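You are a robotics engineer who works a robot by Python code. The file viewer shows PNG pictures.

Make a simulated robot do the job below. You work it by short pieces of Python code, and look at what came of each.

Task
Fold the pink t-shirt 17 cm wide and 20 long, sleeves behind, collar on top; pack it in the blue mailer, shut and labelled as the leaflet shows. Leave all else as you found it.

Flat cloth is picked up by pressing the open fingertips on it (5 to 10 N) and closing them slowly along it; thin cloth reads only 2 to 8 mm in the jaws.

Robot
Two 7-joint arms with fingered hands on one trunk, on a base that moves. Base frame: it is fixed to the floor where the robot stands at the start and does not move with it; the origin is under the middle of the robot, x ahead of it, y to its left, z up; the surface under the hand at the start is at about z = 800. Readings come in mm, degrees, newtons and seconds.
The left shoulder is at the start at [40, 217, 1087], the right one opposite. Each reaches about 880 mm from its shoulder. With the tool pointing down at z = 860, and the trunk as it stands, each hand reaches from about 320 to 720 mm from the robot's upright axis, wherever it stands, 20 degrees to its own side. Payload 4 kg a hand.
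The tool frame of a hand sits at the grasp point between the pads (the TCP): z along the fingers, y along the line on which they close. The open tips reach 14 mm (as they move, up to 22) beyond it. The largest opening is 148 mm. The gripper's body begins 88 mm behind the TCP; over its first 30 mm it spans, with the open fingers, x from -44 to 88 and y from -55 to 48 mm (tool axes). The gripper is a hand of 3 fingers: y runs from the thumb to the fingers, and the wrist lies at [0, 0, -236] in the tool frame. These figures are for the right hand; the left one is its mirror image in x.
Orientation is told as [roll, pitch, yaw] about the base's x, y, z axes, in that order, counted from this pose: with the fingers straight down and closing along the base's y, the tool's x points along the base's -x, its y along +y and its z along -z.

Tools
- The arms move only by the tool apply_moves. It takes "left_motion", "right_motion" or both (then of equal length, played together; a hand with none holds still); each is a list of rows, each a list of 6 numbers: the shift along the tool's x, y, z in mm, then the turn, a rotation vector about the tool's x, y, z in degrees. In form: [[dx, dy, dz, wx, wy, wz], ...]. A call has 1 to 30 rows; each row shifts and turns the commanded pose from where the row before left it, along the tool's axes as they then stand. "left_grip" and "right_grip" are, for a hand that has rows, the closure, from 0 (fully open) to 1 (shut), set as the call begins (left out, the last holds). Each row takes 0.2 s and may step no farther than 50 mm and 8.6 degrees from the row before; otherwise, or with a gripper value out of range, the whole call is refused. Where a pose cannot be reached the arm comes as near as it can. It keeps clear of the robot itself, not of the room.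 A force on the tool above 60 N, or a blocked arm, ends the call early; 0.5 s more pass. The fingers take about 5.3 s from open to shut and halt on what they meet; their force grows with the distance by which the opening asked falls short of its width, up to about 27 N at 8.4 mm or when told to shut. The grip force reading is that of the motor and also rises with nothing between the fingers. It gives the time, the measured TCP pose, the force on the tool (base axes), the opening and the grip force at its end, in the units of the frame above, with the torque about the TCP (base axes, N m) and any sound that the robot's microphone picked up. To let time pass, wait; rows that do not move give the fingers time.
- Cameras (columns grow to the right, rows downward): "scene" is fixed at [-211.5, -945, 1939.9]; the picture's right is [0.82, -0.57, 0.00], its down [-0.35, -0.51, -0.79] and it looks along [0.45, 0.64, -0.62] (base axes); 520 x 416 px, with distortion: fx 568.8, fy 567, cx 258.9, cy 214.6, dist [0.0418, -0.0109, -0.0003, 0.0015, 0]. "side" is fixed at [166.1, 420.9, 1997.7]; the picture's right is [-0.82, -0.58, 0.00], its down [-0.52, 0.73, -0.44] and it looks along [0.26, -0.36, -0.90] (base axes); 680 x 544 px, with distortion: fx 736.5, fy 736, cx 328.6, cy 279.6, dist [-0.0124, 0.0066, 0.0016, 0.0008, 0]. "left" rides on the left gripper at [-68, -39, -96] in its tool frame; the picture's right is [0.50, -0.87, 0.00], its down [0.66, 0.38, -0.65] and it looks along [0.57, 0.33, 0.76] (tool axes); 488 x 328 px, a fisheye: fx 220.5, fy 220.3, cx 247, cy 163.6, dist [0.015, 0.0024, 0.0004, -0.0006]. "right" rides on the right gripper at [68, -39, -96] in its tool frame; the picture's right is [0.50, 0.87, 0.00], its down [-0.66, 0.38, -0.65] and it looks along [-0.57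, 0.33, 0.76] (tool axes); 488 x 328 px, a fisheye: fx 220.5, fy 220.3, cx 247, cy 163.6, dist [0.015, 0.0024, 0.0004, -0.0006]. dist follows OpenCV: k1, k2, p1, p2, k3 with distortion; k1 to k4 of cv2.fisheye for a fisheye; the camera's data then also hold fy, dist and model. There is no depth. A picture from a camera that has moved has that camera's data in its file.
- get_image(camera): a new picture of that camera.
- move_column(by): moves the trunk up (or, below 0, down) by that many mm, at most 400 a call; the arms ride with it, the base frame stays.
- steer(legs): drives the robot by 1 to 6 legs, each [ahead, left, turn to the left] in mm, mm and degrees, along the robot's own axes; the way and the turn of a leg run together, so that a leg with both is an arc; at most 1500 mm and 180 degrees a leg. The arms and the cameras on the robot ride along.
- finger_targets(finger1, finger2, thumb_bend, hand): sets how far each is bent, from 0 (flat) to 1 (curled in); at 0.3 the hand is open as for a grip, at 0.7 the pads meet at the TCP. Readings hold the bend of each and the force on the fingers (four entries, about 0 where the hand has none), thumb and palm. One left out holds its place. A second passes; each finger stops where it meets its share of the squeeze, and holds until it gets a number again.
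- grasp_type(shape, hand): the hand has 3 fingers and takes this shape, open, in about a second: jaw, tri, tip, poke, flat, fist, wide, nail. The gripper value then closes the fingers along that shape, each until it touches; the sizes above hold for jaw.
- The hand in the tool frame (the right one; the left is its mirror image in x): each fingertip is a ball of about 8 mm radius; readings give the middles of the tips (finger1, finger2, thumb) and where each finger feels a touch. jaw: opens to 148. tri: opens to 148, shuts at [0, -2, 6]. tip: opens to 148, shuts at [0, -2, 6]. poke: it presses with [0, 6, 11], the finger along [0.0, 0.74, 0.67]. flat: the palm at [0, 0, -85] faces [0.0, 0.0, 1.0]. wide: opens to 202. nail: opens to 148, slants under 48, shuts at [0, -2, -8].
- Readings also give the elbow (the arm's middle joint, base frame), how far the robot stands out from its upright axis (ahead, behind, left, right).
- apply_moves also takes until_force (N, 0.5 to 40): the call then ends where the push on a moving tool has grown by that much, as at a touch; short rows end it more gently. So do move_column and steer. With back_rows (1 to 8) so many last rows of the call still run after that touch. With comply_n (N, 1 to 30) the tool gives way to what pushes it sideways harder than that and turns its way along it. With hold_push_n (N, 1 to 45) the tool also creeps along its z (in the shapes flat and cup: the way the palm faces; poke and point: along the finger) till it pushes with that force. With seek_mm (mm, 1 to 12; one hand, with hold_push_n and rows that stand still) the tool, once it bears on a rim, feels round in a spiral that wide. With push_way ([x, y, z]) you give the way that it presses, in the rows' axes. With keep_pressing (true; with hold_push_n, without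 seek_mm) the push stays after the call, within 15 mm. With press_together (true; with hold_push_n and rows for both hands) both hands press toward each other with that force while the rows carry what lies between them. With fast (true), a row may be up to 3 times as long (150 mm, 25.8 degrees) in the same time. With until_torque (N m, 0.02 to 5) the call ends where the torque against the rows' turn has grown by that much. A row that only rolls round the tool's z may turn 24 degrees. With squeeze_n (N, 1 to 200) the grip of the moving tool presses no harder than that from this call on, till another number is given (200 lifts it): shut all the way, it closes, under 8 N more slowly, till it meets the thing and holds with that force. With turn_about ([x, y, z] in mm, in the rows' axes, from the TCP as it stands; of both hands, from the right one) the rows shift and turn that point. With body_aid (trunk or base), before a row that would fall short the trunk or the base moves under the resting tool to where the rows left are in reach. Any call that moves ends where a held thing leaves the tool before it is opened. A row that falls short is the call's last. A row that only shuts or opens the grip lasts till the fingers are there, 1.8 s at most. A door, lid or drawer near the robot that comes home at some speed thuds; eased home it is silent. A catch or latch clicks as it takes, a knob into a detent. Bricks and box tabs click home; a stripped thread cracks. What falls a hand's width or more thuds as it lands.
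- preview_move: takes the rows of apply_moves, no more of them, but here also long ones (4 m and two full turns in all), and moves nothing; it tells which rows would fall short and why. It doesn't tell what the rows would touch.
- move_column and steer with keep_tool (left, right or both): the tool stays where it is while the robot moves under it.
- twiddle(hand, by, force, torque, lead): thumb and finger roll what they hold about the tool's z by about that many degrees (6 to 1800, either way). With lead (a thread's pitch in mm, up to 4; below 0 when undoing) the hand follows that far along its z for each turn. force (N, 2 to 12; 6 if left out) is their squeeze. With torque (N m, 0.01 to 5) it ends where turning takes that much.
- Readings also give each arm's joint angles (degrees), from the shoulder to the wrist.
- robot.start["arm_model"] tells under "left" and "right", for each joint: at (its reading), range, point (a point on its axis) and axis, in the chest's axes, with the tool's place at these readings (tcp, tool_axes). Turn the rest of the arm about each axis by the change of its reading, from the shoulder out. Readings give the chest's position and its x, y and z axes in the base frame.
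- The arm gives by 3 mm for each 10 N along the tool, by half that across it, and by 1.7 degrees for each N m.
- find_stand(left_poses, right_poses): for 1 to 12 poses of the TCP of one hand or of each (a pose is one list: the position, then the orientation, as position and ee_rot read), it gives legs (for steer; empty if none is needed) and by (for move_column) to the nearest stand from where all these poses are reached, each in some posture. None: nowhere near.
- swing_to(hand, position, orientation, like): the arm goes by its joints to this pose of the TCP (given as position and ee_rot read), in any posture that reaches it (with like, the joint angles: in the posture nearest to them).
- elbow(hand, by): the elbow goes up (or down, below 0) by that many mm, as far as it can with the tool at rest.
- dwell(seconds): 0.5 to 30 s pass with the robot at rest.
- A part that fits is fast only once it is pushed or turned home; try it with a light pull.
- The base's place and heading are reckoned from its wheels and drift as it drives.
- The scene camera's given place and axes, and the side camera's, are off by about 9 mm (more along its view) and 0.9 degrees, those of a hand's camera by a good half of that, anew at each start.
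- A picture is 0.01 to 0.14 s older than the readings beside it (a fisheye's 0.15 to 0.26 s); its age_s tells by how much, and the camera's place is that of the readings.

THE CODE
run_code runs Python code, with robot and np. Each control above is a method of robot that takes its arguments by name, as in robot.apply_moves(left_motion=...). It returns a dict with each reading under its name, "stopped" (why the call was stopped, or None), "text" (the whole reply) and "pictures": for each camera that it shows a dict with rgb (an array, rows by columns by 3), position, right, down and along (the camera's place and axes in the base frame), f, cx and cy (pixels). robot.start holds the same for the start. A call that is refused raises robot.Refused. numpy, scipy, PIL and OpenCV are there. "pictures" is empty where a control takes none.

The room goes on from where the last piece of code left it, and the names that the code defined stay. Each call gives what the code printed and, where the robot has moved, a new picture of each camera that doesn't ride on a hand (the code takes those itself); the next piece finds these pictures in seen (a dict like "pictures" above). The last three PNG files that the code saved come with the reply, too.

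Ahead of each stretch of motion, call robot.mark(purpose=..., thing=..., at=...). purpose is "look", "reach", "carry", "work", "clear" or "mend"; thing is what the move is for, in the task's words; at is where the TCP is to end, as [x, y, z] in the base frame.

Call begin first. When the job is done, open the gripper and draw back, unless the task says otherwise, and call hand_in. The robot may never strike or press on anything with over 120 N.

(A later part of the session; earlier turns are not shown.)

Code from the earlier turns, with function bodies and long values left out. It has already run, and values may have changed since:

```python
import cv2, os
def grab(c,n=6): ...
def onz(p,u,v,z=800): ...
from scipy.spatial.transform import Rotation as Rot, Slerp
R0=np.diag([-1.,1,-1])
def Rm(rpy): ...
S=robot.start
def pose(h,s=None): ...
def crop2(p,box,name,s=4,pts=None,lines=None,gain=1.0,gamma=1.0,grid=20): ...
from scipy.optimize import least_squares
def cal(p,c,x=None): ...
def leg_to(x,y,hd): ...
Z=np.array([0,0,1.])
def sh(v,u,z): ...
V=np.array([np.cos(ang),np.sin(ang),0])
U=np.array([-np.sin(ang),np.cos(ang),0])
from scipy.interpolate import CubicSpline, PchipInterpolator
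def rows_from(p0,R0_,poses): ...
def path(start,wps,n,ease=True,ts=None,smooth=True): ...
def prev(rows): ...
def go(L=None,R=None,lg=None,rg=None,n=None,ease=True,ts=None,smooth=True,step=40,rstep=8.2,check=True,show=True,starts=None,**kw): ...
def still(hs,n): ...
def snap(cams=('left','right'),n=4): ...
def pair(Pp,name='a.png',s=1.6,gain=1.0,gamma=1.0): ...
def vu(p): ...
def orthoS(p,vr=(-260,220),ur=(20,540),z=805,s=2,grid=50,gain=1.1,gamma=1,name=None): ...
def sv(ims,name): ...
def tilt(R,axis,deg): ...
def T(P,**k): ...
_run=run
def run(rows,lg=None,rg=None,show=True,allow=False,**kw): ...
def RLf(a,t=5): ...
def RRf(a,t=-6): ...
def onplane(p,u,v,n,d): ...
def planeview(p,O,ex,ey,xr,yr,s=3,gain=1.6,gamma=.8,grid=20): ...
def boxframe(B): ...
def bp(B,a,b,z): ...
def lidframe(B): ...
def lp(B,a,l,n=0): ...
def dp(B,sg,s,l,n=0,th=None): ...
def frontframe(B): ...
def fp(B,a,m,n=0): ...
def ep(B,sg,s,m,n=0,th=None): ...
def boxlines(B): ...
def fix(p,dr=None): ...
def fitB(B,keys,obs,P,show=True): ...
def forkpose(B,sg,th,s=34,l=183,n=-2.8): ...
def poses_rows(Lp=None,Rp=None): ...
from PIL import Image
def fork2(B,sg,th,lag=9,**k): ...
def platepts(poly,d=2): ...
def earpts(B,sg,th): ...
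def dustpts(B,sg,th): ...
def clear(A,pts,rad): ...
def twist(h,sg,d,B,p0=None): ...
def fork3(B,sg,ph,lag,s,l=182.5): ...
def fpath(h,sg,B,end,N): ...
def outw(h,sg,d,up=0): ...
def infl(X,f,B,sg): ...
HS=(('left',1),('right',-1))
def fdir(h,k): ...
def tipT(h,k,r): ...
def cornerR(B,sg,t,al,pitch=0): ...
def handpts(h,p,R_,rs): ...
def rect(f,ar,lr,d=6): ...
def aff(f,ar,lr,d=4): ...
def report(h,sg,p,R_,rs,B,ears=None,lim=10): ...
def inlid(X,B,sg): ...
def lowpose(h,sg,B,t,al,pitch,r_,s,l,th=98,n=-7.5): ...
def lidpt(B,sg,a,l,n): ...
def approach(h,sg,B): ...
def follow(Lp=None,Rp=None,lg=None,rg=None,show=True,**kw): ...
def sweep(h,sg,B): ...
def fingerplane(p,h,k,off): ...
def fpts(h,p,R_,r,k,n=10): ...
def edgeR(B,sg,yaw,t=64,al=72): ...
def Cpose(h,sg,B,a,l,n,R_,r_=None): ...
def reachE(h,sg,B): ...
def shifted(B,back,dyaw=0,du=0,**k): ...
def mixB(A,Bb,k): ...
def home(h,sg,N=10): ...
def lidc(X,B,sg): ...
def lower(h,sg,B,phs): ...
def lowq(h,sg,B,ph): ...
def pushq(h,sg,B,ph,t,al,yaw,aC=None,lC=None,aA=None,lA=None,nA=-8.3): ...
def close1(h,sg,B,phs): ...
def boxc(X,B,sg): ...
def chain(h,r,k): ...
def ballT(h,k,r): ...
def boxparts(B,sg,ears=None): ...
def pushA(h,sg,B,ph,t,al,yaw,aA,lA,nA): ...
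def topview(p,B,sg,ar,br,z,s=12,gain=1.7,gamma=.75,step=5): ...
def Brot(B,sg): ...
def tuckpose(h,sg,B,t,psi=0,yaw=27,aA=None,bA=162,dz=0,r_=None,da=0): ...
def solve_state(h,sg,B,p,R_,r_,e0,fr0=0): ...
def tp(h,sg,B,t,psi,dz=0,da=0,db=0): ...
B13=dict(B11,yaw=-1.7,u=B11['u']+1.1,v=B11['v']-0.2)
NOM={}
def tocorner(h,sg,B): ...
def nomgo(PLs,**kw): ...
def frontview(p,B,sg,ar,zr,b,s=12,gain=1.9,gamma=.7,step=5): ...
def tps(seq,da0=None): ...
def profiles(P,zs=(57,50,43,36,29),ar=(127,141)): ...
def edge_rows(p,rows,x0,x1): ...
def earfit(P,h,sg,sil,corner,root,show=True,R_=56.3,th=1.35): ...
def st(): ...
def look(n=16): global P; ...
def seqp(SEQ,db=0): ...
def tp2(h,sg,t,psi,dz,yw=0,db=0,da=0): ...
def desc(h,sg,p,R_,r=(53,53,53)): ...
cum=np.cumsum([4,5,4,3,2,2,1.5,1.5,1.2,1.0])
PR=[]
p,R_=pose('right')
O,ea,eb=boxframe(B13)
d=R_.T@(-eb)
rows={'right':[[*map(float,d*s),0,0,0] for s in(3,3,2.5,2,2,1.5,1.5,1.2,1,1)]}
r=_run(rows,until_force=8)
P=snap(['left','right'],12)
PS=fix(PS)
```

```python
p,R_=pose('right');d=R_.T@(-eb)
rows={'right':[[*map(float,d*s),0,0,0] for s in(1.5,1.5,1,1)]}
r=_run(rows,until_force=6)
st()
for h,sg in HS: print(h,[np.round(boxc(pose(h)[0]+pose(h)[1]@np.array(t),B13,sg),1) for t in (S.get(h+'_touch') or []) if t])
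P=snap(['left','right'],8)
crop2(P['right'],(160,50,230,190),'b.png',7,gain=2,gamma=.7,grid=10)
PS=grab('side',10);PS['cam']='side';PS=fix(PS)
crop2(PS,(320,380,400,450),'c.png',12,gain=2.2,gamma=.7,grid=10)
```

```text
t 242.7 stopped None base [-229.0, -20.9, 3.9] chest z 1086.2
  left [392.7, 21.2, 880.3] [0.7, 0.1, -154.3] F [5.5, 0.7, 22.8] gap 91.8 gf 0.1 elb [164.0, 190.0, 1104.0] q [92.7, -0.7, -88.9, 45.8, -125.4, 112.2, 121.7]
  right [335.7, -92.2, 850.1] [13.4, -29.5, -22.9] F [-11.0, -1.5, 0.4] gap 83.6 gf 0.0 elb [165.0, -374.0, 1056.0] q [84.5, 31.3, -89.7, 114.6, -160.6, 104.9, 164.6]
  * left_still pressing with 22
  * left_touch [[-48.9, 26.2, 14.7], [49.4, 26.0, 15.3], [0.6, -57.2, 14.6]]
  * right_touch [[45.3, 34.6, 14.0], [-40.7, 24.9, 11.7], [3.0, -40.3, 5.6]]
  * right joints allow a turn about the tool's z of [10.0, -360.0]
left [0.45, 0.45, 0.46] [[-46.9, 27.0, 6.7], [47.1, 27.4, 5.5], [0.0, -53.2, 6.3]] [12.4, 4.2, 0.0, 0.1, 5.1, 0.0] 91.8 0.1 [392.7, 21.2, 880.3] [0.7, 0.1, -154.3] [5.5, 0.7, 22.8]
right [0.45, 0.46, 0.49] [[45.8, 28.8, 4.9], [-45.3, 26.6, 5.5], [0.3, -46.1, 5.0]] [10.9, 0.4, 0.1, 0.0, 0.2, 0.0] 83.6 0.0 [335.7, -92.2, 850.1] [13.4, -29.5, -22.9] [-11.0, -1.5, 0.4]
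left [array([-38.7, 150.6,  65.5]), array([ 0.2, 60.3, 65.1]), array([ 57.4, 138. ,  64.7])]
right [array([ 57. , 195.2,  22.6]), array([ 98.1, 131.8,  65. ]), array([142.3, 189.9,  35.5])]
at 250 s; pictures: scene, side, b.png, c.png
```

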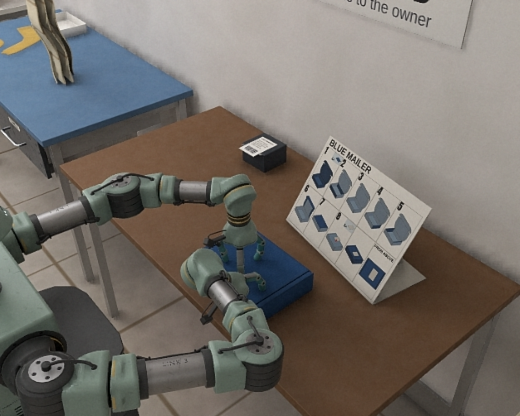

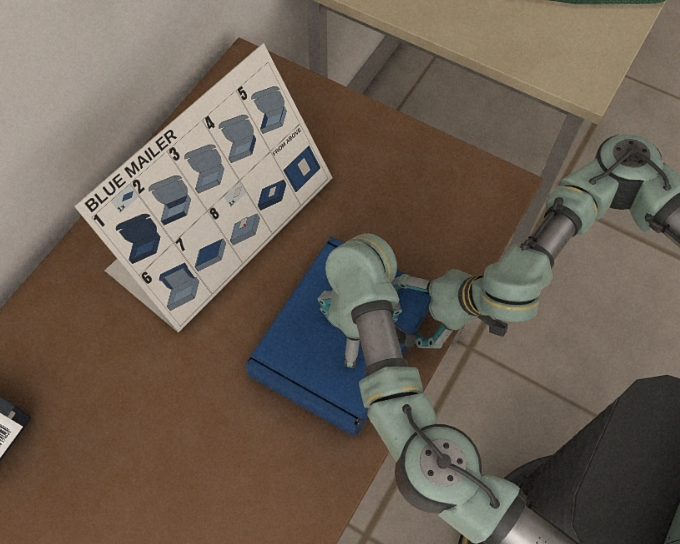

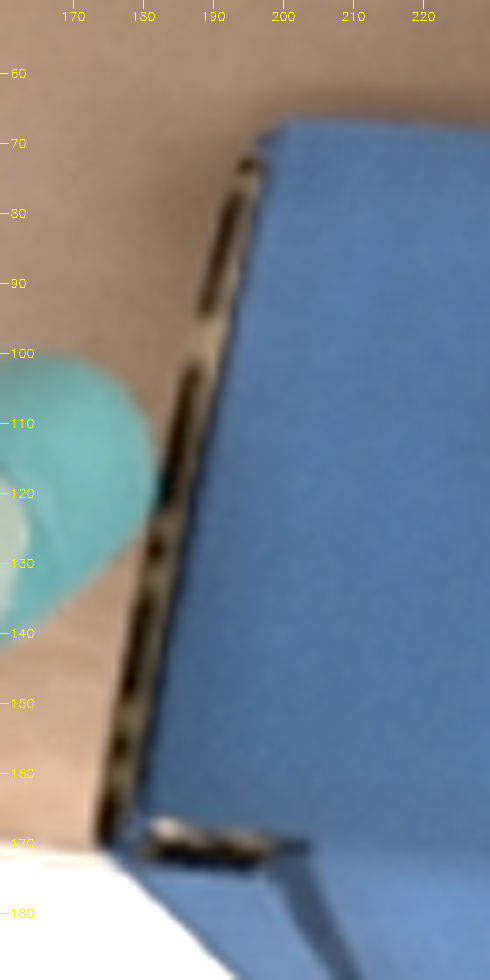

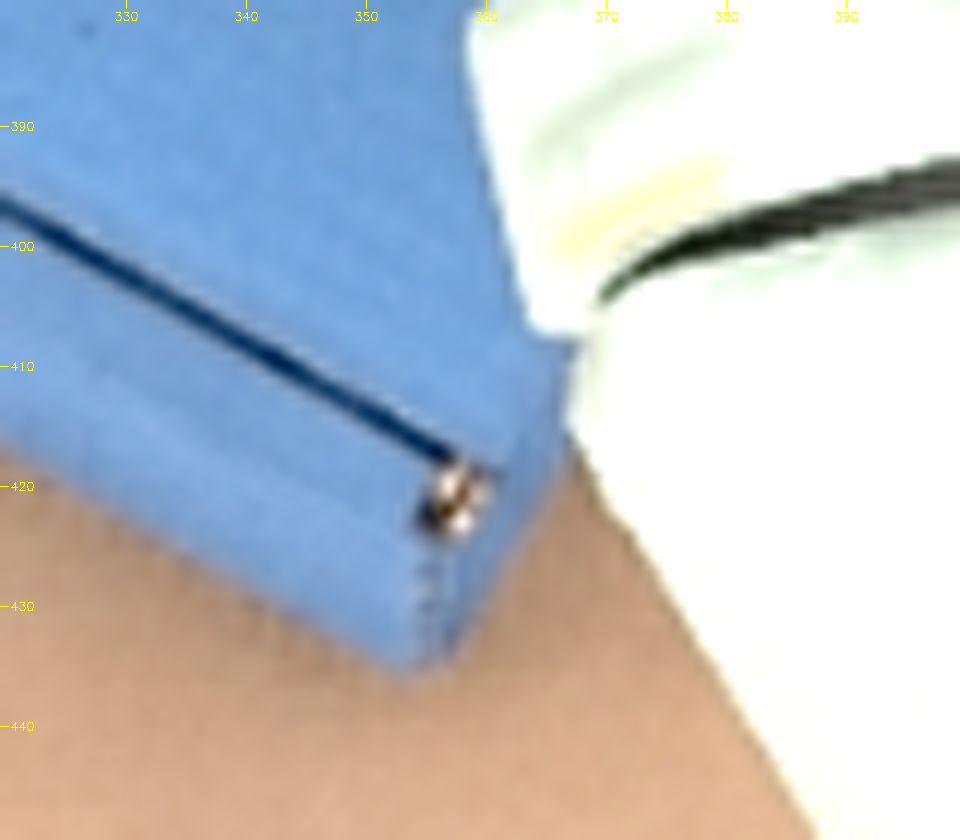

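```python
p,R_=pose('right')
robot.mark(purpose='clear',thing='front flap of the blue mailer',at=[float(x) for x in p+eb*26-ea*3+Z*5])
rows={'right':[[*map(float,R_.T@(eb*s-ea*o+Z*u)),0,0,0] for s,o,u in((3,.5,.5),(5,1,1),(7,1,1.5),(7,.5,1),(4,0,1))]}
print(prev(rows)[:150])
r=_run(rows)
st()
P=snap(['left','right'],6)
crop2(P['right'],(160,50,230,190),'b.png',7,gain=2,gamma=.7,grid=10)
PS=grab('side',8);PS['cam']='side';PS=fix(PS)
crop2(PS,(320,380,400,450),'c.png',12,gain=2.2,gamma=.7,grid=10)
pair(P,'hands.png',gain=1.2)
```

```text
every row is in reach
right fingertips at the last pose, as now bent (base frame): [[289.0, -51.0, 833.0], [362.0, -86.0, 879.0], [305.0, -139.0, 842.
t 252.2 stopped None base [-229.0, -20.9, 3.9] chest z 1086.2
  left [391.4, 19.8, 879.8] [0.5, 0.2, -154.4] F [-0.2, -0.3, 22.4] gap 81.8 gf 1.1 elb [164.0, 191.0, 1104.0] q [92.7, -0.6, -88.9, 46.7, -125.6, 112.2, 122.3]
  right [315.4, -95.7, 856.1] [14.1, -30.2, -24.4] F [-0.4, -0.3, -0.4] gap 91.0 gf 0.0 elb [163.0, -377.9, 1060.0] q [85.3, 32.1, -90.4, 120.0, -163.0, 108.8, 167.8]
  * left_still pressing with 22
  * left_touch [[-45.7, 22.7, 13.8], [43.0, 24.2, 13.6], [-0.9, -53.3, 13.9]]
  * right joints allow a turn about the tool's z of [0.0, -360.0]
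left [0.48, 0.48, 0.48] [[-41.4, 25.9, 5.7], [42.9, 24.3, 4.3], [0.1, -50.2, 5.5]] [8.9, 8.6, 0.1, 0.0, 3.7, 0.0] 81.8 1.1 [391.4, 19.8, 879.8] [0.5, 0.2, -154.4] [-0.2, -0.3, 22.4]
right [0.45, 0.46, 0.46] [[45.1, 27.4, 5.9], [-45.7, 27.0, 5.9], [0.7, -53.2, 4.9]] [0.1, 0.1, 0.0, 0.1, 0.0, 0.0] 91.0 0.0 [315.4, -95.7, 856.1] [14.1, -30.2, -24.4] [-0.4, -0.3, -0.4]
at 252 s; pictures: scene, side, b.png, c.png, hands.png
```

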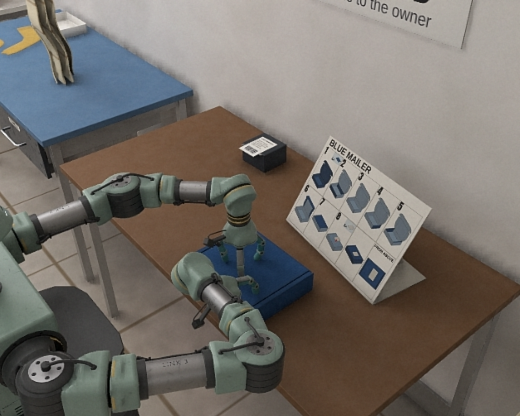

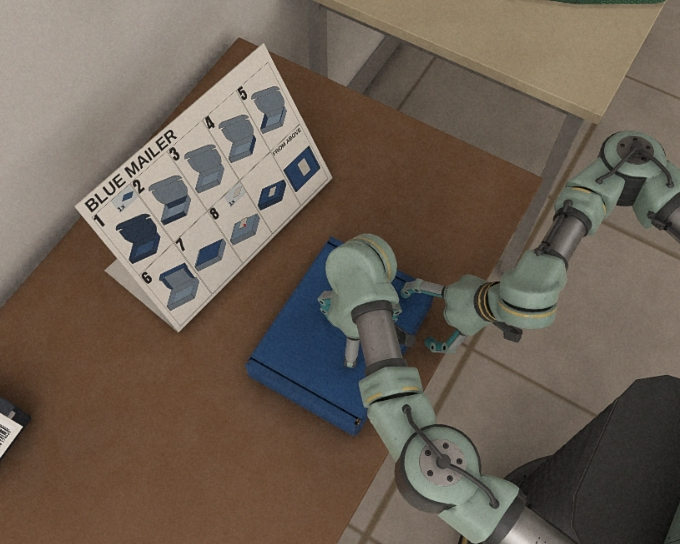

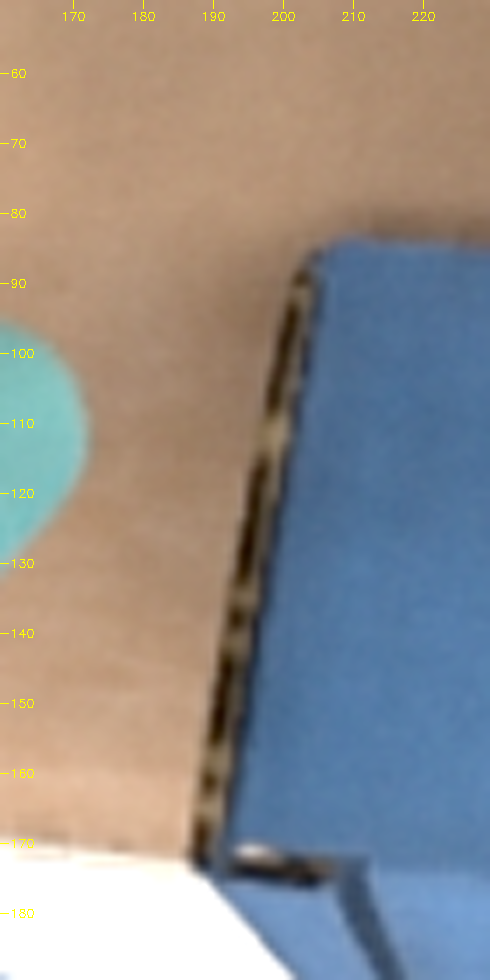

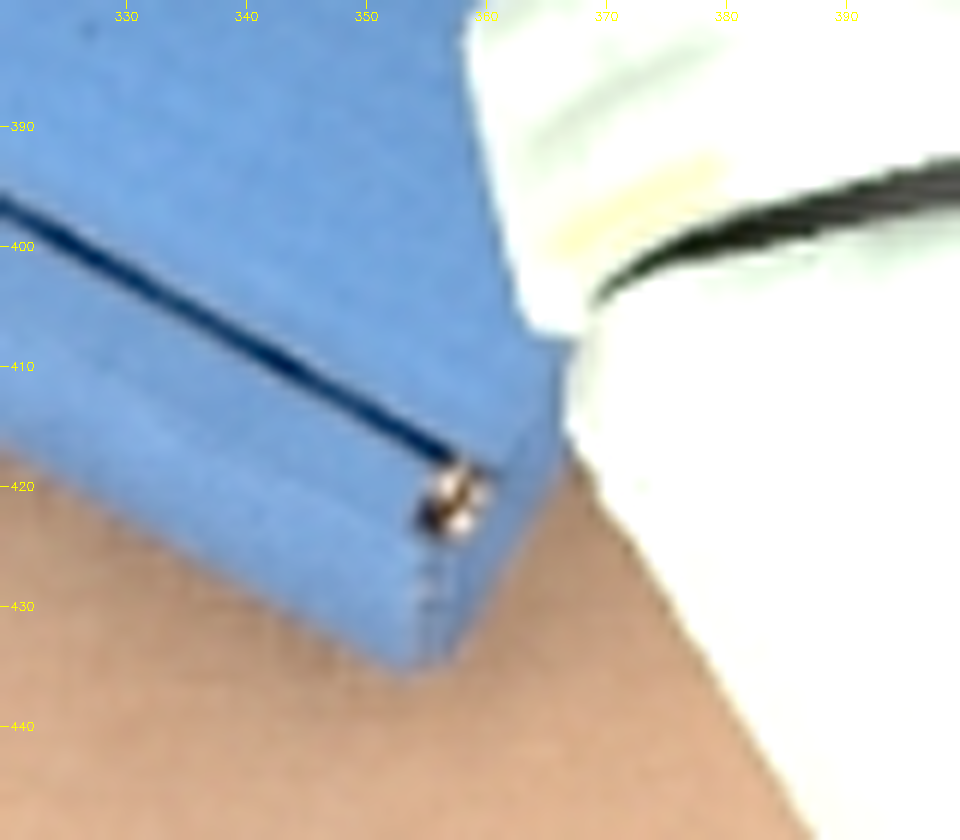

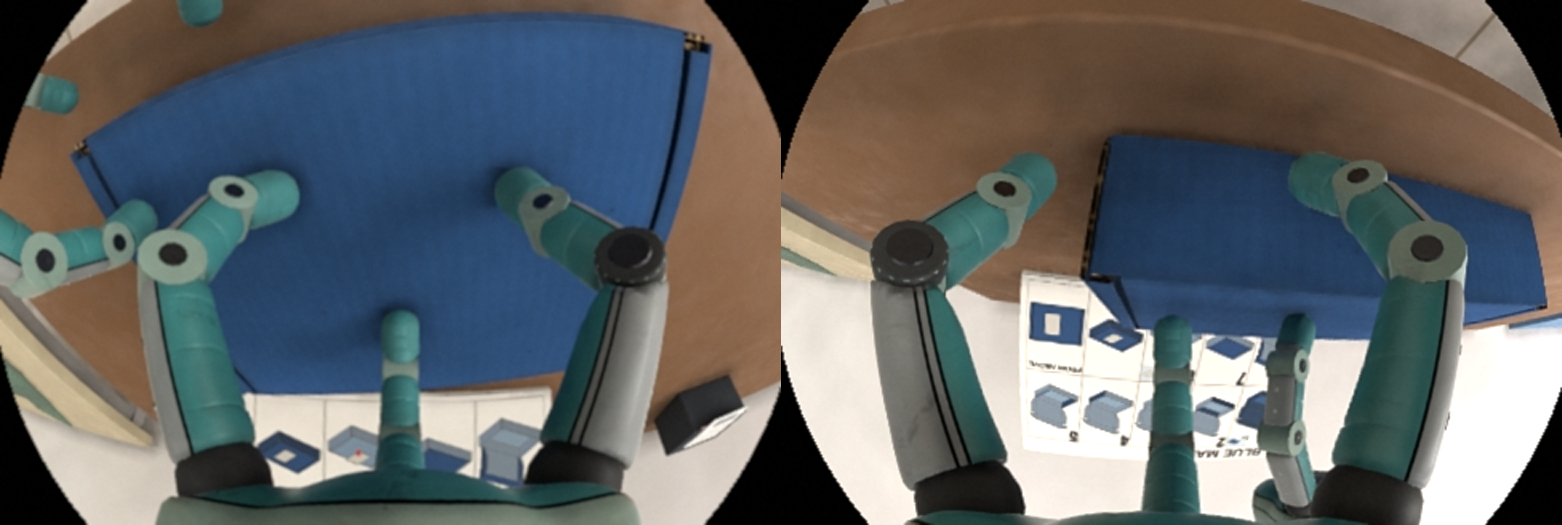

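```python
PR_=cal(grab('right',16),'right')
a=PR_['rgbf'][165:250,145:260]
a=cv2.resize(np.clip(a,0,255).astype(np.uint8),None,fx=11,fy=11,interpolation=cv2.INTER_CUBIC)[::-1,::-1]
Image.fromarray(a).save('a.png')
PS=grab('side',16);PS['cam']='side';PS=fix(PS)
crop2(PS,(215,130,335,255),'b.png',9,gain=1.4,gamma=1,grid=20)
PC=grab('scene',16);PC['cam']='scene';PC=fix(PC)
crop2(PC,(230,125,295,178),'c.png',16,gain=1.3,gamma=.8,grid=10)
```

```text
at 252 s; pictures: a.png, b.png, c.png
```

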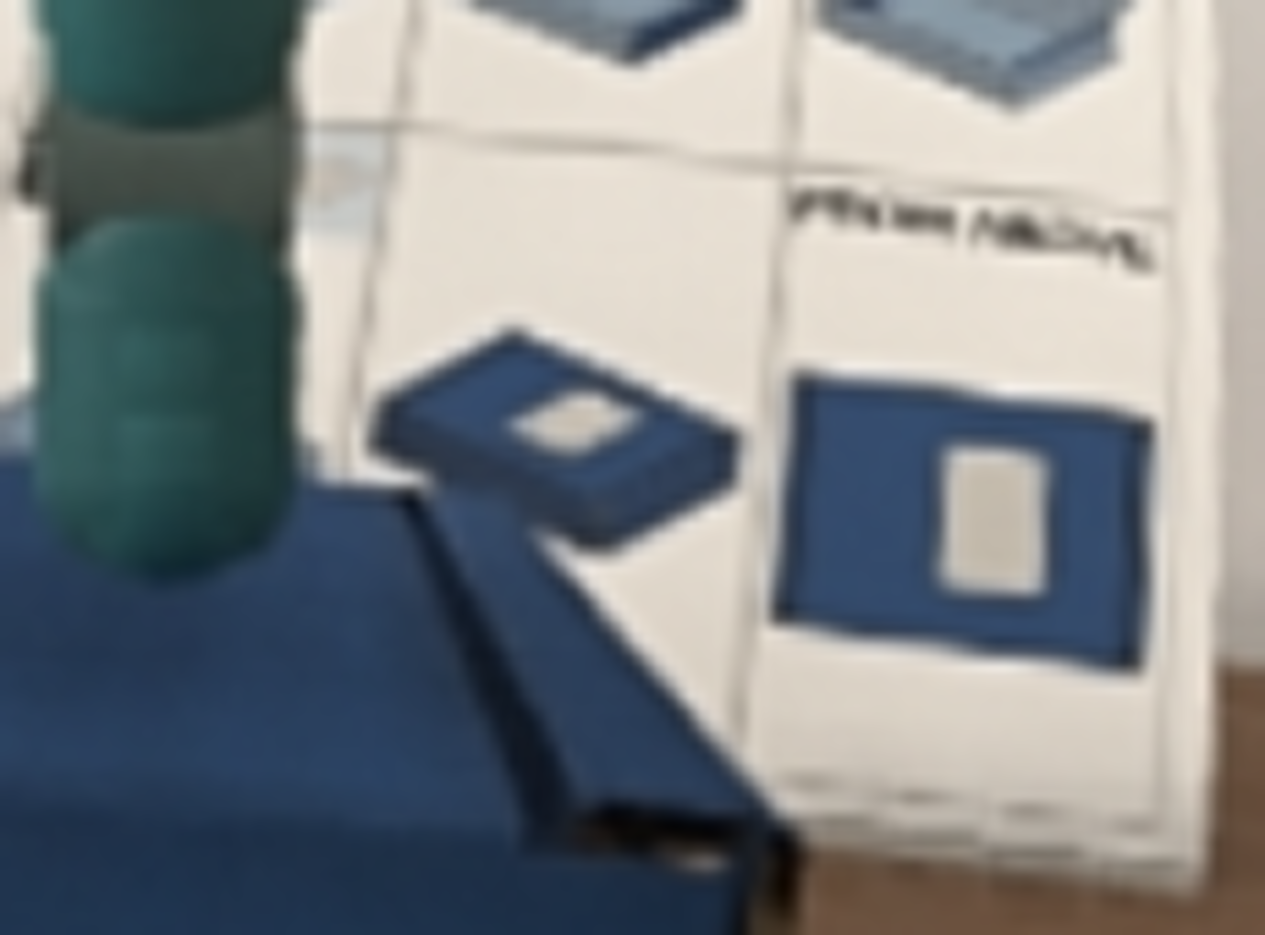

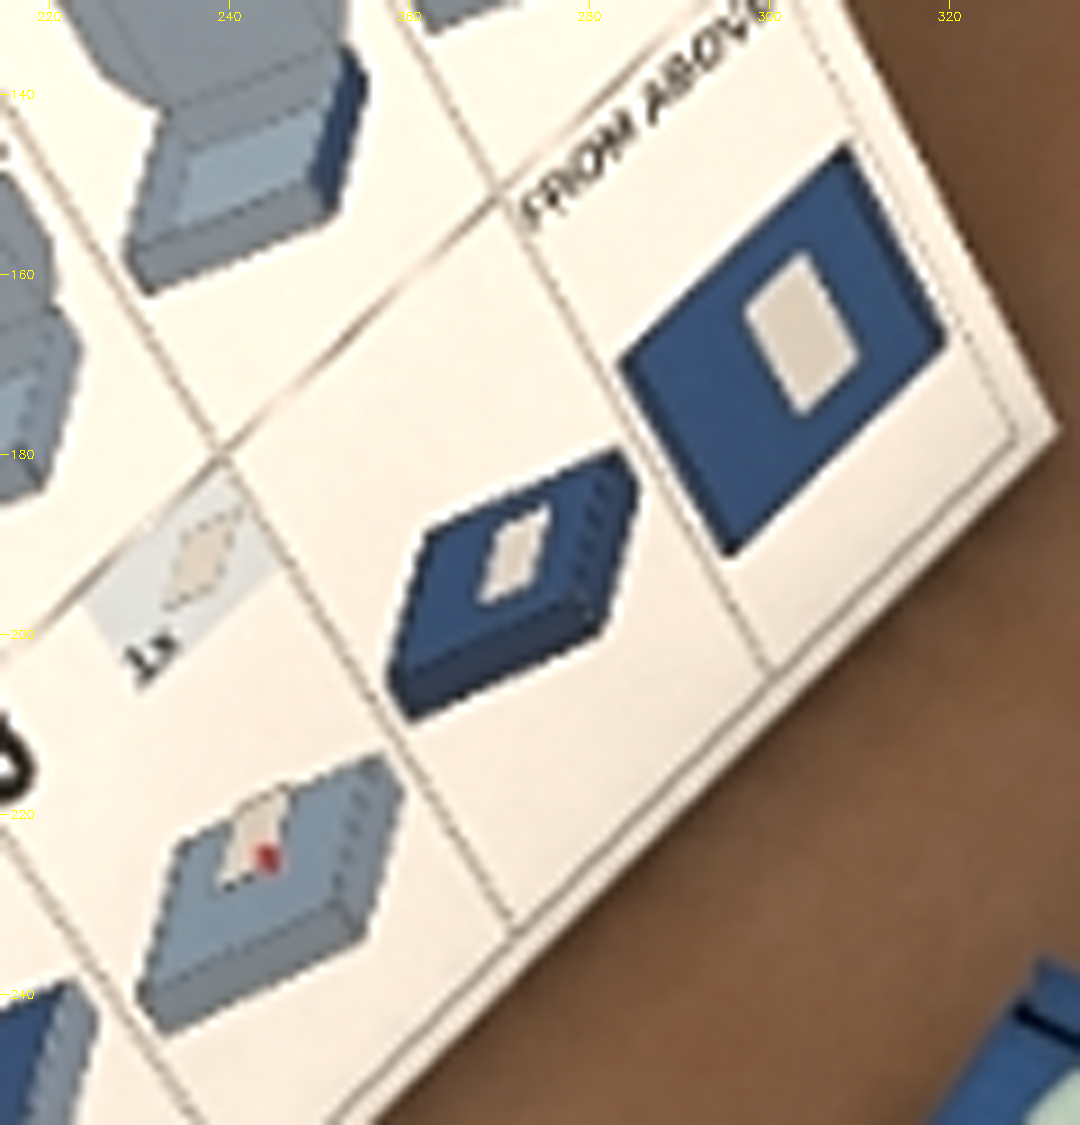

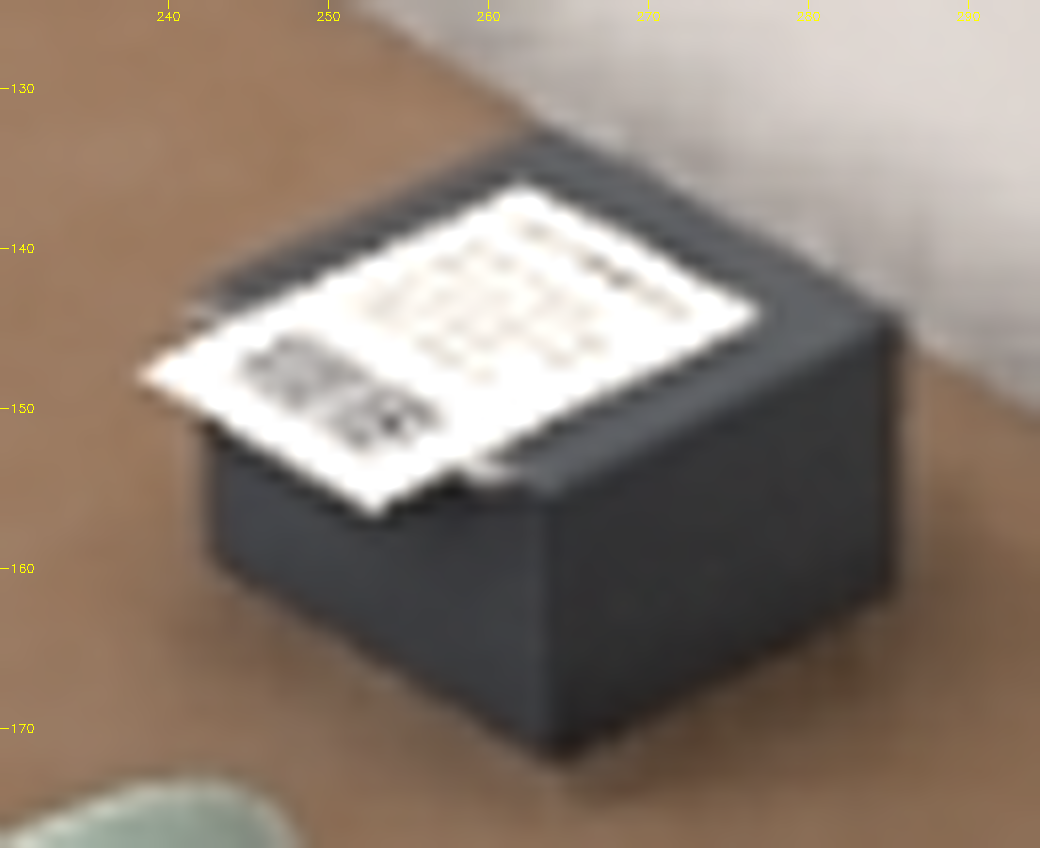

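```python
Hm=cv2.getPerspectiveTransform(np.float32([[283.2,169.7],[309,145],[320,167.3],[295.5,191.8]]),np.float32([[-138,0],[138,0],[138,211],[-138,211]]))
q=cv2.perspectiveTransform(np.float32([[[297,164],[303.8,157.4],[310,169.3],[303.6,176]]]),Hm)[0];print(q.round(1),q.mean(0))
print('leaflet foot',vu(onz(PS,179,332,800)),vu(onz(PS,332,178,800)),'prop',vu(onz(PS,105,270,800)))
print('label scene',[vu(onz(PC,*uv,874)).round(1) for uv in[(252.8,156.8),(238,148),(262,135.7),(277,144)]])
print('disp scene',[vu(onz(PC,*uv,z)).round(1) for uv,z in[((264,172.5),800),((286,161.5),800),((242.5,159.5),800),((264,155),872),((286,144.5),872),((263,132),872)]])
def pinchR(th,yaw=0):
    a=np.radians(yaw);L=np.cos(a)*V+np.sin(a)*U;t=np.radians(th)
    z=np.cos(t)*L-np.sin(t)*Z;y=-(np.sin(t)*L+np.cos(t)*Z);return np.stack([np.cross(y,z),y,z],1)
def rpy(R_): return Rot.from_matrix(R_@R0.T).as_euler('xyz',degrees=True)
p0,R0l=pose('left')
def tryL(wps,n=20,h='left',start=None):
    return prev({h:rows_from(*pose(h),path(pose(h),wps,n,False))})
up=(p0+[0,0,50],R0l)
for dv in(170,190):
    pre=(sh(247-dv-90,131,900),pinchR(12,2));pick=(sh(247-dv,131,874),pinchR(10,2))
    print(dv,tryL([up,pre,pick])[:500])
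    place=(sh(-138,-330,895),pinchR(20,1))
    print(' place',tryL([up,pre,pick,(sh(-100,0,950),pinchR(20,1)),(sh(-138,-330,950),pinchR(20,1)),place],30)[:700])
print(vu(np.r_[S['robot x, y, heading'][:2],0]),S['robot x, y, heading'])
```

```text
[[-20.8  46.1]
 [ 53.2  45.9]
 [ 54.  159.4]
 [-18.9 161.7]] [ 16.89132 103.27156]
leaflet foot [ 157.9 -177.7  800. ] [  94.1 -593.9  800. ] prop [ 346.6 -207.1  800. ]
label scene [array([241.1,  90. , 874. ]), array([237.6, 168.6, 874. ]), array([356.3, 179.1, 874. ]), array([359.8,  99.8, 874. ])]
disp scene [array([278.5,  75.1, 800. ]), array([385.2,  78. , 800. ]), array([273. , 191.3, 800. ]), array([279.9,  76.3, 872. ]), array([384.1,  78.9, 872. ]), array([378.3, 199.8, 872. ])]
170 left hand would fall short: row 13, 14, 15, 16, 17, 19 (row 13: joint 3, 5 at its end (1 is at the shoulder); short by 18.0 mm and 4.0 degrees; another posture of the arm reaches the last pose; with body_aid the robot looks for a place from which the rows are in reach)
left fingertips at the last pose, as now bent (base frame): [[554.0, 511.0, 838.0], [563.0, 427.0, 840.0], [573.0, 470.0, 912.0]]
 place left hand would fall short: row 10, 11, 12, 13, 14, 15, 16, 17, 18, 19, 20, 21, 22, 23, 24, 25, 26, 27, 28, 29, 30 (row 10: joint 3, 5 at its end (1 is at the shoulder); short by 20.0 mm and 5.0 degrees; another posture of the arm reaches the last pose; with body_aid the robot looks for a place from which the rows are in reach)
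left fingertips at the last pose, as now bent (base frame): [[368.0, 36.0, 857.0], [376.0, -47.0, 858.0], [398.0, -4.0, 927.0]]
190 left hand would fall short: row 13, 14, 15, 16, 17 (row 13: joint 3, 5 at its end (1 is at the shoulder); short by 23.0 mm and 5.0 degrees; another posture of the arm reaches the last pose; with body_aid the robot looks for a place from which the rows are in reach)
left fingertips at the last pose, as now bent (base frame): [[534.0, 509.0, 839.0], [543.0, 426.0, 840.0], [553.0, 468.0, 912.0]]
 place left hand would fall short: row 10, 11, 12, 13, 14, 15, 16, 17, 18, 19, 20, 21, 22, 23, 24, 25, 26, 27, 28, 29, 30 (row 10: joint 3, 5 at its end (1 is at the shoulder); short by 18.0 mm and 4.0 degrees; another posture of the arm reaches the last pose; with body_aid the robot looks for a place from which the rows are in reach)
left fingertips at the last pose, as now bent (base frame): [[367.0, 36.0, 857.0], [375.0, -48.0, 859.0], [398.0, -4.0, 927.0]]
[-741.9 -299.8    0. ] [-229.0, -20.9, 3.9]
at 252 s; pictures: scene, side
```

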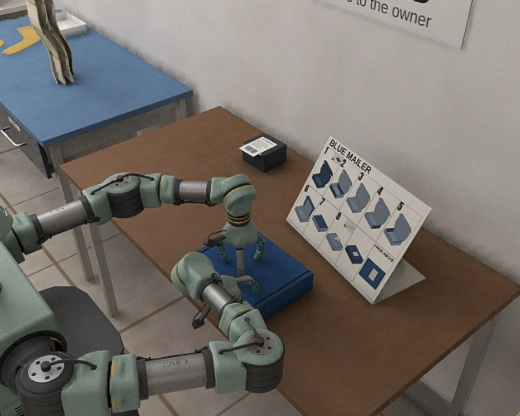

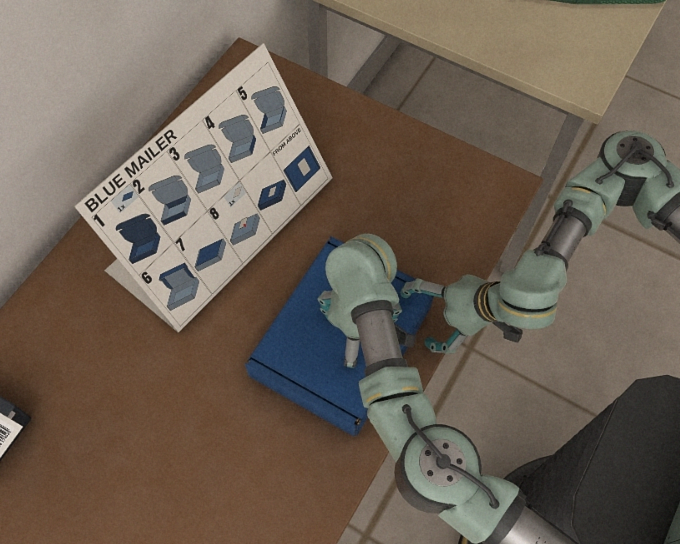

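```python
AM=robot.start['arm_model']
def fk(h,q,chest=None,allp=False):
    m=AM[h];cp,ca=chest or (np.array(S['chest position']),np.array(S['chest axes']).T)
    R_=np.eye(3);t=np.zeros(3);pts=[]
    for i in range(7):
        P_=np.array(m['point'][i]);pts.append(cp+ca@(R_@P_+t))
        Ri=Rot.from_rotvec(np.array(m['axis'][i])/np.linalg.norm(m['axis'][i])*np.radians(q[i]-m['at'][i])).as_matrix()
        t=R_@(P_-Ri@P_)+t;R_=R_@Ri
    p=cp+ca@(R_@np.array(m['tcp'])+t);Rt=ca@R_@np.array(m['tool_axes']).T
    return (p,Rt,np.array(pts)) if allp else (p,Rt)
for h in('left','right'):
    p,Rt=fk(h,S[h+'_joint angles']);print(p-pose(h)[0],np.degrees(Rot.from_matrix(Rt.T@pose(h)[1]).magnitude()))
def ik(h,p,R_,q0,chest=None,w=0.02,qref=None,elz=None):
    rg=np.array(AM[h]['range']);qref=q0 if qref is None else qref
    def res(q):
        a,b,pts=fk(h,q,chest,True)
        e=[a-p,4*Rot.from_matrix(b.T@R_).as_rotvec(degrees=True),w*(q-np.array(qref))]
        if elz is not None: e.append([0.3*(pts[3][2]-elz)])
        return np.concatenate(e)
    s=least_squares(res,np.clip(q0,rg[:,0]+1,rg[:,1]-1),bounds=(rg[:,0],rg[:,1]),max_nfev=60)
    return s.x,np.linalg.norm(res(s.x)[:6])
rng=np.random.default_rng(0)
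def sols(h,p,R_,elz,n=14):
    out=[]
    for i in range(n):
        q0=np.r_[[70,25,-70,70]+rng.normal(0,10,4),rng.uniform(-150,150,3)]
        q,e=ik(h,p,R_,q0,w=0.001,elz=elz)
        if e<3 and not any(np.abs(q-o).max()<8 for o in out): out.append(q)
    return out
pick=(sh(247-180,131,874),pinchR(10,2));place=(sh(-138,-330,895),pinchR(22,1));mid=(sh(-80,0,940),pinchR(20,1))
for nm,W in(('pick',pick),('mid',mid),('place',place)):
    for elz in(920,1000,1080):
        for q in sols('left',*W,elz,10): print(nm,elz,q.round(),vu(fk('left',q,None,True)[2][3]).round())
```

```text
[-3.90094419 -0.79234299  4.03256439] 0.3847959222333425
[-4.18649074 -0.97241552  2.64451087] 0.24393175872351514
pick 920 [  52.   36.  -37.   55. -157.   16.   20.] [-444.  118.  920.]
pick 920 [  52.   36.  -37.   55.   31.  -16. -152.] [-444.  118.  920.]
pick 1000 [ 72.  44. -90.  55. -27. -18. -55.] [-430.  147. 1000.]
pick 1000 [ 72.  44. -90.  55. 145.  18. 116.] [-430.  147. 1000.]
pick 1080 [  93.   35. -147.   55.  -30.  -35.    2.] [-391.  112. 1079.]
pick 1080 [  93.   35. -147.   55.  132.   35.  164.] [-391.  112. 1079.]
mid 920 [  45.   47.  -39.  113.   37.  -76. -109.] [-496.  170.  920.]
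mid 1000 [ 65.  56. -68. 113.  34. -70. -90.] [-489.  202. 1000.]
mid 1080 [  90.   57. -103.  113.   29.  -65.  -71.] [-476.  206. 1080.]
place 920 [  62.    8.  -76.  107.   37. -122.  -62.] [-376.  -62.  920.]
place 920 [ 62.   8. -76. 107. 134. 122.  34.] [-376.  -62.  920.]
place 1000 [ 76.   9. -94. 107. 147. 121.  54.] [-346.  -55. 1000.]
place 1000 [  76.    9.  -94.  107.   49. -121.  -43.] [-346.  -55. 1000.]
place 1080 [  90.    6. -111.  107.   57. -114.  -29.] [-335.  -73. 1080.]
place 1080 [  90.    6. -111.  107.  161.  114.   75.] [-335.  -73. 1080.]
at 252 s; pictures: none, as the robot has not moved
```

```python
DV,DU=160,100
pickR=pinchR(10,2.5)
pick=(sh(247-DV,131-DU,872),pickR);pre=(sh(247-DV-85,128-DU,888),pickR)
for W in(pre,pick):
    for elz in(950,1000,1050):
        q,e=ik('left',*W,np.array([60,40,-60,70,25,-40,-110.]),w=.001,elz=elz);print(elz,q.round(),round(e,1))
qpre,e=ik('left',*pre,np.array([60,40,-60,70,25,-40,-110.]),w=.001,elz=1020)
p0,R0l=pose('left');off=p0-fk('left',S['left_joint angles'])[0]
up=(p0+[0,0,45],R0l)
qup,e=ik('left',up[0]-off,up[1],np.array(S['left_joint angles']),w=.01)
print(qup.round(),qpre.round())
SW=[]
for s in np.linspace(0,1,17)[1:]:
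    p,R_,pts=fk('left',qup+(qpre-qup)*s,None,True);p=p+off*(1-s);SW.append((p,R_))
    H=handpts('left',p,R_,35);lo=min((a[:,2]-r).min() for a,r in H.values())
    print(round(s,2),vu(p).round(),rpy(R_).round(),'z axis',np.round([R_[:,2]@V,R_[:,2]@U,R_[2,2]],2),'lowest',round(lo),'elb',vu(pts[3]).round())
tail=[pick,(sh(-80,-60,940),pinchR(20,1)),(sh(-138,-230,895),pinchR(22,1))]
poses=[up]+SW
print(prev({'left':rows_from(p0,R0l,poses+path(SW[-1],tail,12,False))}))
```

```text
950 [ 57.  47. -66.  88.   3. -47. -87.] 0.0
1000 [ 70.  49. -88.  88.   0. -49. -68.] 0.0
1050 [  84.   47. -111.   88.   -1.  -53.  -50.] 0.0
950 [ 62.  34. -66.  58.  -4. -28. -93.] 0.0
1000 [ 74.  35. -94.  58.  -9. -32. -62.] 0.0
1050 [  86.   32. -123.   58.  -10.  -37.  -34.] 0.0
[  97.   -2.  -90.   43. -124.  117.  118.] [ 76.  49. -97.  88.  -0. -51. -61.]
0.06 [-107. -309.  912.] [   7.    2. -170.] z axis [ 0.04 -0.12 -0.99] lowest 892 elb [-337. -106. 1126.]
0.12 [ -96. -316.  903.] [ 13.   7. 175.] z axis [ 0.08 -0.24 -0.97] lowest 879 elb [-336.  -86. 1118.]
0.19 [ -85. -324.  897.] [ 17.  15. 163.] z axis [ 0.12 -0.36 -0.92] lowest 872 elb [-336.  -66. 1109.]
0.25 [ -76. -331.  897.] [ 19.  24. 152.] z axis [ 0.16 -0.48 -0.86] lowest 871 elb [-337.  -46. 1100.]
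0.31 [ -66. -335.  900.] [ 18.  35. 143.] z axis [ 0.21 -0.59 -0.78] lowest 873 elb [-339.  -26. 1091.]
0.38 [ -55. -334.  907.] [ 12.  46. 132.] z axis [ 0.27 -0.68 -0.68] lowest 875 elb [-343.   -6. 1083.]
0.44 [ -43. -328.  916.] [  1.  55. 119.] z axis [ 0.34 -0.75 -0.57] lowest 879 elb [-348.   14. 1074.]
0.5 [ -29. -315.  927.] [-19.  61. 101.] z axis [ 0.42 -0.78 -0.47] lowest 884 elb [-354.   33. 1066.]
0.56 [ -15. -295.  936.] [-42.  61.  82.] z axis [ 0.51 -0.78 -0.36] lowest 888 elb [-362.   52. 1058.]
0.62 [  -1. -266.  943.] [-61.  56.  69.] z axis [ 0.61 -0.74 -0.27] lowest 891 elb [-370.   71. 1051.]
0.69 [  12. -230.  946.] [-73.  49.  64.] z axis [ 0.72 -0.67 -0.19] lowest 890 elb [-380.   89. 1044.]
0.75 [  22. -187.  944.] [-79.  41.  66.] z axis [ 0.81 -0.57 -0.14] lowest 888 elb [-391.  106. 1038.]
0.81 [  28. -138.  937.] [-82.  32.  72.] z axis [ 0.89 -0.44 -0.11] lowest 883 elb [-404.  123. 1032.]
0.88 [ 27. -84. 925.] [-83.  22.  80.] z axis [ 0.95 -0.29 -0.11] lowest 876 elb [-417.  140. 1027.]
0.94 [ 19. -28. 908.] [-82.  12.  88.] z axis [ 0.98 -0.13 -0.13] lowest 867 elb [-431.  156. 1023.]
1.0 [  2.  28. 888.] [-80.  -0.  97.] z axis [ 0.98  0.04 -0.17] lowest 857 elb [-445.  170. 1020.]
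every row is in reach
left fingertips at the last pose, as now bent (base frame): [[360.0, 136.0, 858.0], [368.0, 52.0, 859.0], [393.0, 96.0, 927.0]]
at 252 s; pictures: scene, side
```

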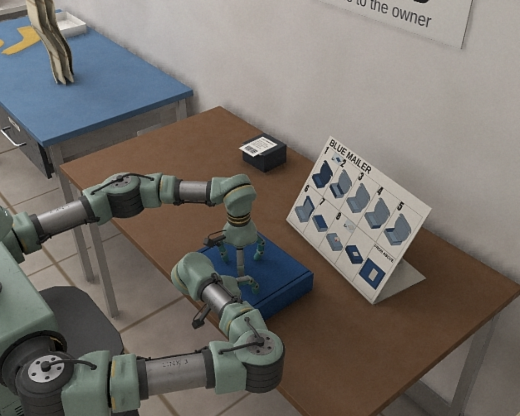

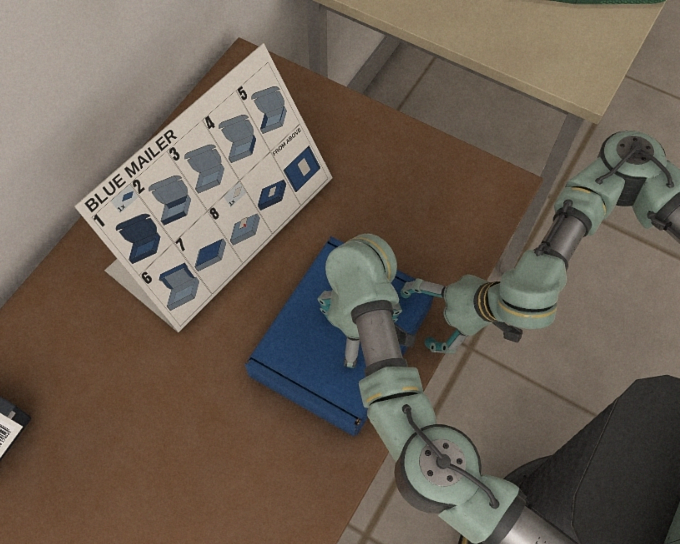

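```python
def resample(poses,start,n,ease=True):
    allp=[start]+list(poses)
    d=[max(np.linalg.norm(b[0]-a[0])/5.5,np.degrees(Rot.from_matrix(a[1].T@b[1]).magnitude()),1e-3) for a,b in zip(allp[:-1],allp[1:])]
    ts=np.r_[0,np.cumsum(d)]/sum(d)
    s=np.arange(1,n+1)/n
    if ease:
        w=np.minimum(1,np.minimum(np.arange(1,n+1)/3,np.arange(n,0,-1)/3));s=np.cumsum(w)/w.sum()
    ts[-1]=1;s=np.clip(s,0,1)
    f=PchipInterpolator(ts,np.array([a[0] for a in allp]))
    return list(zip(f(s),Slerp(ts,Rot.from_matrix([a[1] for a in allp]))(s).as_matrix()))
SW2=[(p0+[0,0,22],R0l)]
for s,(p,R_) in zip(np.linspace(0,1,17)[1:],SW):
    SW2.append((p+Z*np.interp(s,[0,.06,.2,.4,.7,1],[0,8,32,30,12,0]),R_))
N=30
PL=resample(SW2,(p0,R0l),N)
pr,Rr=pose('right');RW=Rm([0,0,34])
PRr=path((pr,Rr),[(pr+eb*12-ea*25+Z*35,Rr),(sh(-175,-490,950),RW)],16,True,ts=[0,.25,1]);PRr+= [PRr[-1]]*(N-16)
rows=poses_rows(PL,PRr)
A=np.array(rows['left']+rows['right']);print(np.linalg.norm(A[:,:3],axis=1).max(),np.linalg.norm(A[:,3:],axis=1).max())
print(prev(rows))
B15=dict(B13);B15['v']+=9;B15['fr']=90
def boxclear(H,B):
    O,ea,eb=boxframe(B);m=1e9
    for k,(pts,rad) in H.items():
        d=pts-O;q=np.stack([np.abs(d@ea)-140,np.abs(d@eb-104)-108,d[:,2]-66],1)
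        m=min(m,(np.linalg.norm(np.maximum(q,0),axis=1)+np.minimum(q.max(1),0)-rad).min())
    return m
def hh(HL,HR): return min(((np.linalg.norm(a[0][:,None]-b[0][None],axis=2)-a[1][:,None]-b[1][None]).min(),ka,kb) for ka,a in HL.items() for kb,b in HR.items())
for i,(a,b) in enumerate(zip(PL,PRr)):
    HL=handpts('left',*a,max(28,50-2.8*i));HR=handpts('right',*b,max(28,53-2.8*i));c=hh(HL,HR)
    print(i,vu(a[0]).round(),'box',round(boxclear(HL,B15)),round(boxclear(HR,B15)),'hands',round(c[0]),c[1:])
```

```text
34.588812841352954 7.801660629202115
every row is in reach
left fingertips at the last pose, as now bent (base frame): [[486.0, 403.0, 852.0], [496.0, 320.0, 854.0], [505.0, 362.0, 926.0]]
right fingertips at the last pose, as now bent (base frame): [[297.0, -172.0, 944.0], [373.0, -121.0, 944.0], [380.0, -213.0, 944.0]]
0 [-120. -304.  896.] box 14 9 hands 44 ('f0', 'f1')
1 [-119. -304.  909.] box 25 14 hands 54 ('f0', 'f1')
2 [-112. -307.  918.] box 32 15 hands 66 ('f0', 'f1')
3 [-106. -310.  921.] box 33 17 hands 78 ('f0', 'f1')
4 [-100. -313.  921.] box 32 17 hands 89 ('f0', 'f1')
5 [ -95. -316.  922.] box 32 23 hands 95 ('f0', 'f1')
6 [ -90. -320.  925.] box 34 29 hands 102 ('f0', 'f1')
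7 [ -85. -324.  927.] box 37 35 hands 108 ('f0', 'f1')
8 [ -80. -328.  928.] box 38 41 hands 115 ('f0', 'f1')
9 [ -75. -331.  928.] box 39 48 hands 121 ('f0', 'f1')
10 [ -69. -334.  930.] box 40 55 hands 119 ('f1', 'f1')
11 [ -64. -335.  932.] box 40 62 hands 116 ('f1', 'f1')
12 [ -57. -335.  936.] box 42 66 hands 114 ('f1', 'f1')
13 [ -50. -333.  940.] box 44 68 hands 114 ('f1', 'f1')
14 [ -42. -328.  944.] box 46 69 hands 117 ('f1', 'f1')
15 [ -34. -320.  949.] box 45 70 hands 123 ('f1', 'f1')
16 [ -24. -309.  953.] box 46 70 hands 135 ('f1', 'f1')
17 [ -14. -293.  956.] box 46 70 hands 151 ('f1', 'f1')
18 [  -4. -274.  959.] box 44 70 hands 169 ('f1', 'f1')
19 [   5. -250.  959.] box 41 70 hands 189 ('f1', 'f1')
20 [  14. -224.  958.] box 38 70 hands 211 ('f1', 'f1')
21 [  21. -194.  955.] box 38 70 hands 235 ('f1', 'f1')
22 [  25. -163.  950.] box 47 70 hands 261 ('f1', 'f1')
23 [  28. -131.  943.] box 68 70 hands 288 ('f1', 'f1')
24 [ 28. -98. 934.] box 66 70 hands 316 ('f1', 'f1')
25 [ 25. -65. 924.] box 73 70 hands 345 ('f1', 'f1')
26 [ 20. -33. 912.] box 89 70 hands 375 ('f1', 'f1')
27 [ 12.  -2. 900.] box 112 70 hands 390 ('wrist', 'f1')
28 [  6.  18. 892.] box 130 70 hands 398 ('wrist', 'f1')
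29 [  2.  28. 888.] box 133 70 hands 401 ('wrist', 'f1')
at 252 s; pictures: scene, side
```

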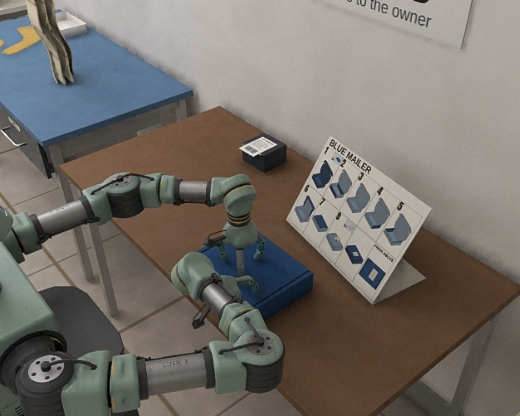

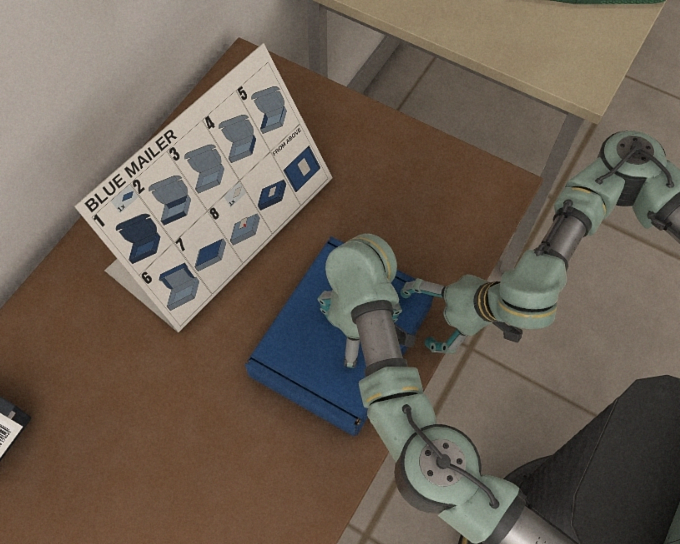

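```python
robot.mark(purpose='reach',thing='label on the dispenser',at=[float(x) for x in sh(247,131,872)])
r=follow(PL,PRr,0.73,0.73)
print(vu(pose('left')[0]),vu(pose('right')[0]))
```

```text
STOP stopped in row 4 (left hand): the held thing left the tool; the commanded pose is now the measured one
t 261.6 stopped None base [-229.0, -20.9, 3.9] chest z 1085.0
  left [488.1, 361.0, 888.6] [-79.9, 0.1, 96.6] F [-1.4, -2.5, 3.6] gap 40.0 gf 0.1 elb [53.0, 463.0, 1079.0] q [92.1, 46.0, -123.3, 90.9, -0.2, -56.5, -40.7]
  right [348.6, -169.4, 950.7] [0.3, -0.1, 34.0] F [0.2, 0.0, -0.1] gap 38.9 gf 0.0 elb [155.0, -377.0, 1167.0] q [105.0, 31.7, -96.4, 81.7, -115.1, 113.8, 72.1]
  * left joints allow a turn about the tool's z of [150.0, -360.0]
  * right joints allow a turn about the tool's z of [120.0, -240.0]
[  0.9  29.2 888.6] [-176.6 -489.7  950.7]
at 262 s; pictures: scene, side
```

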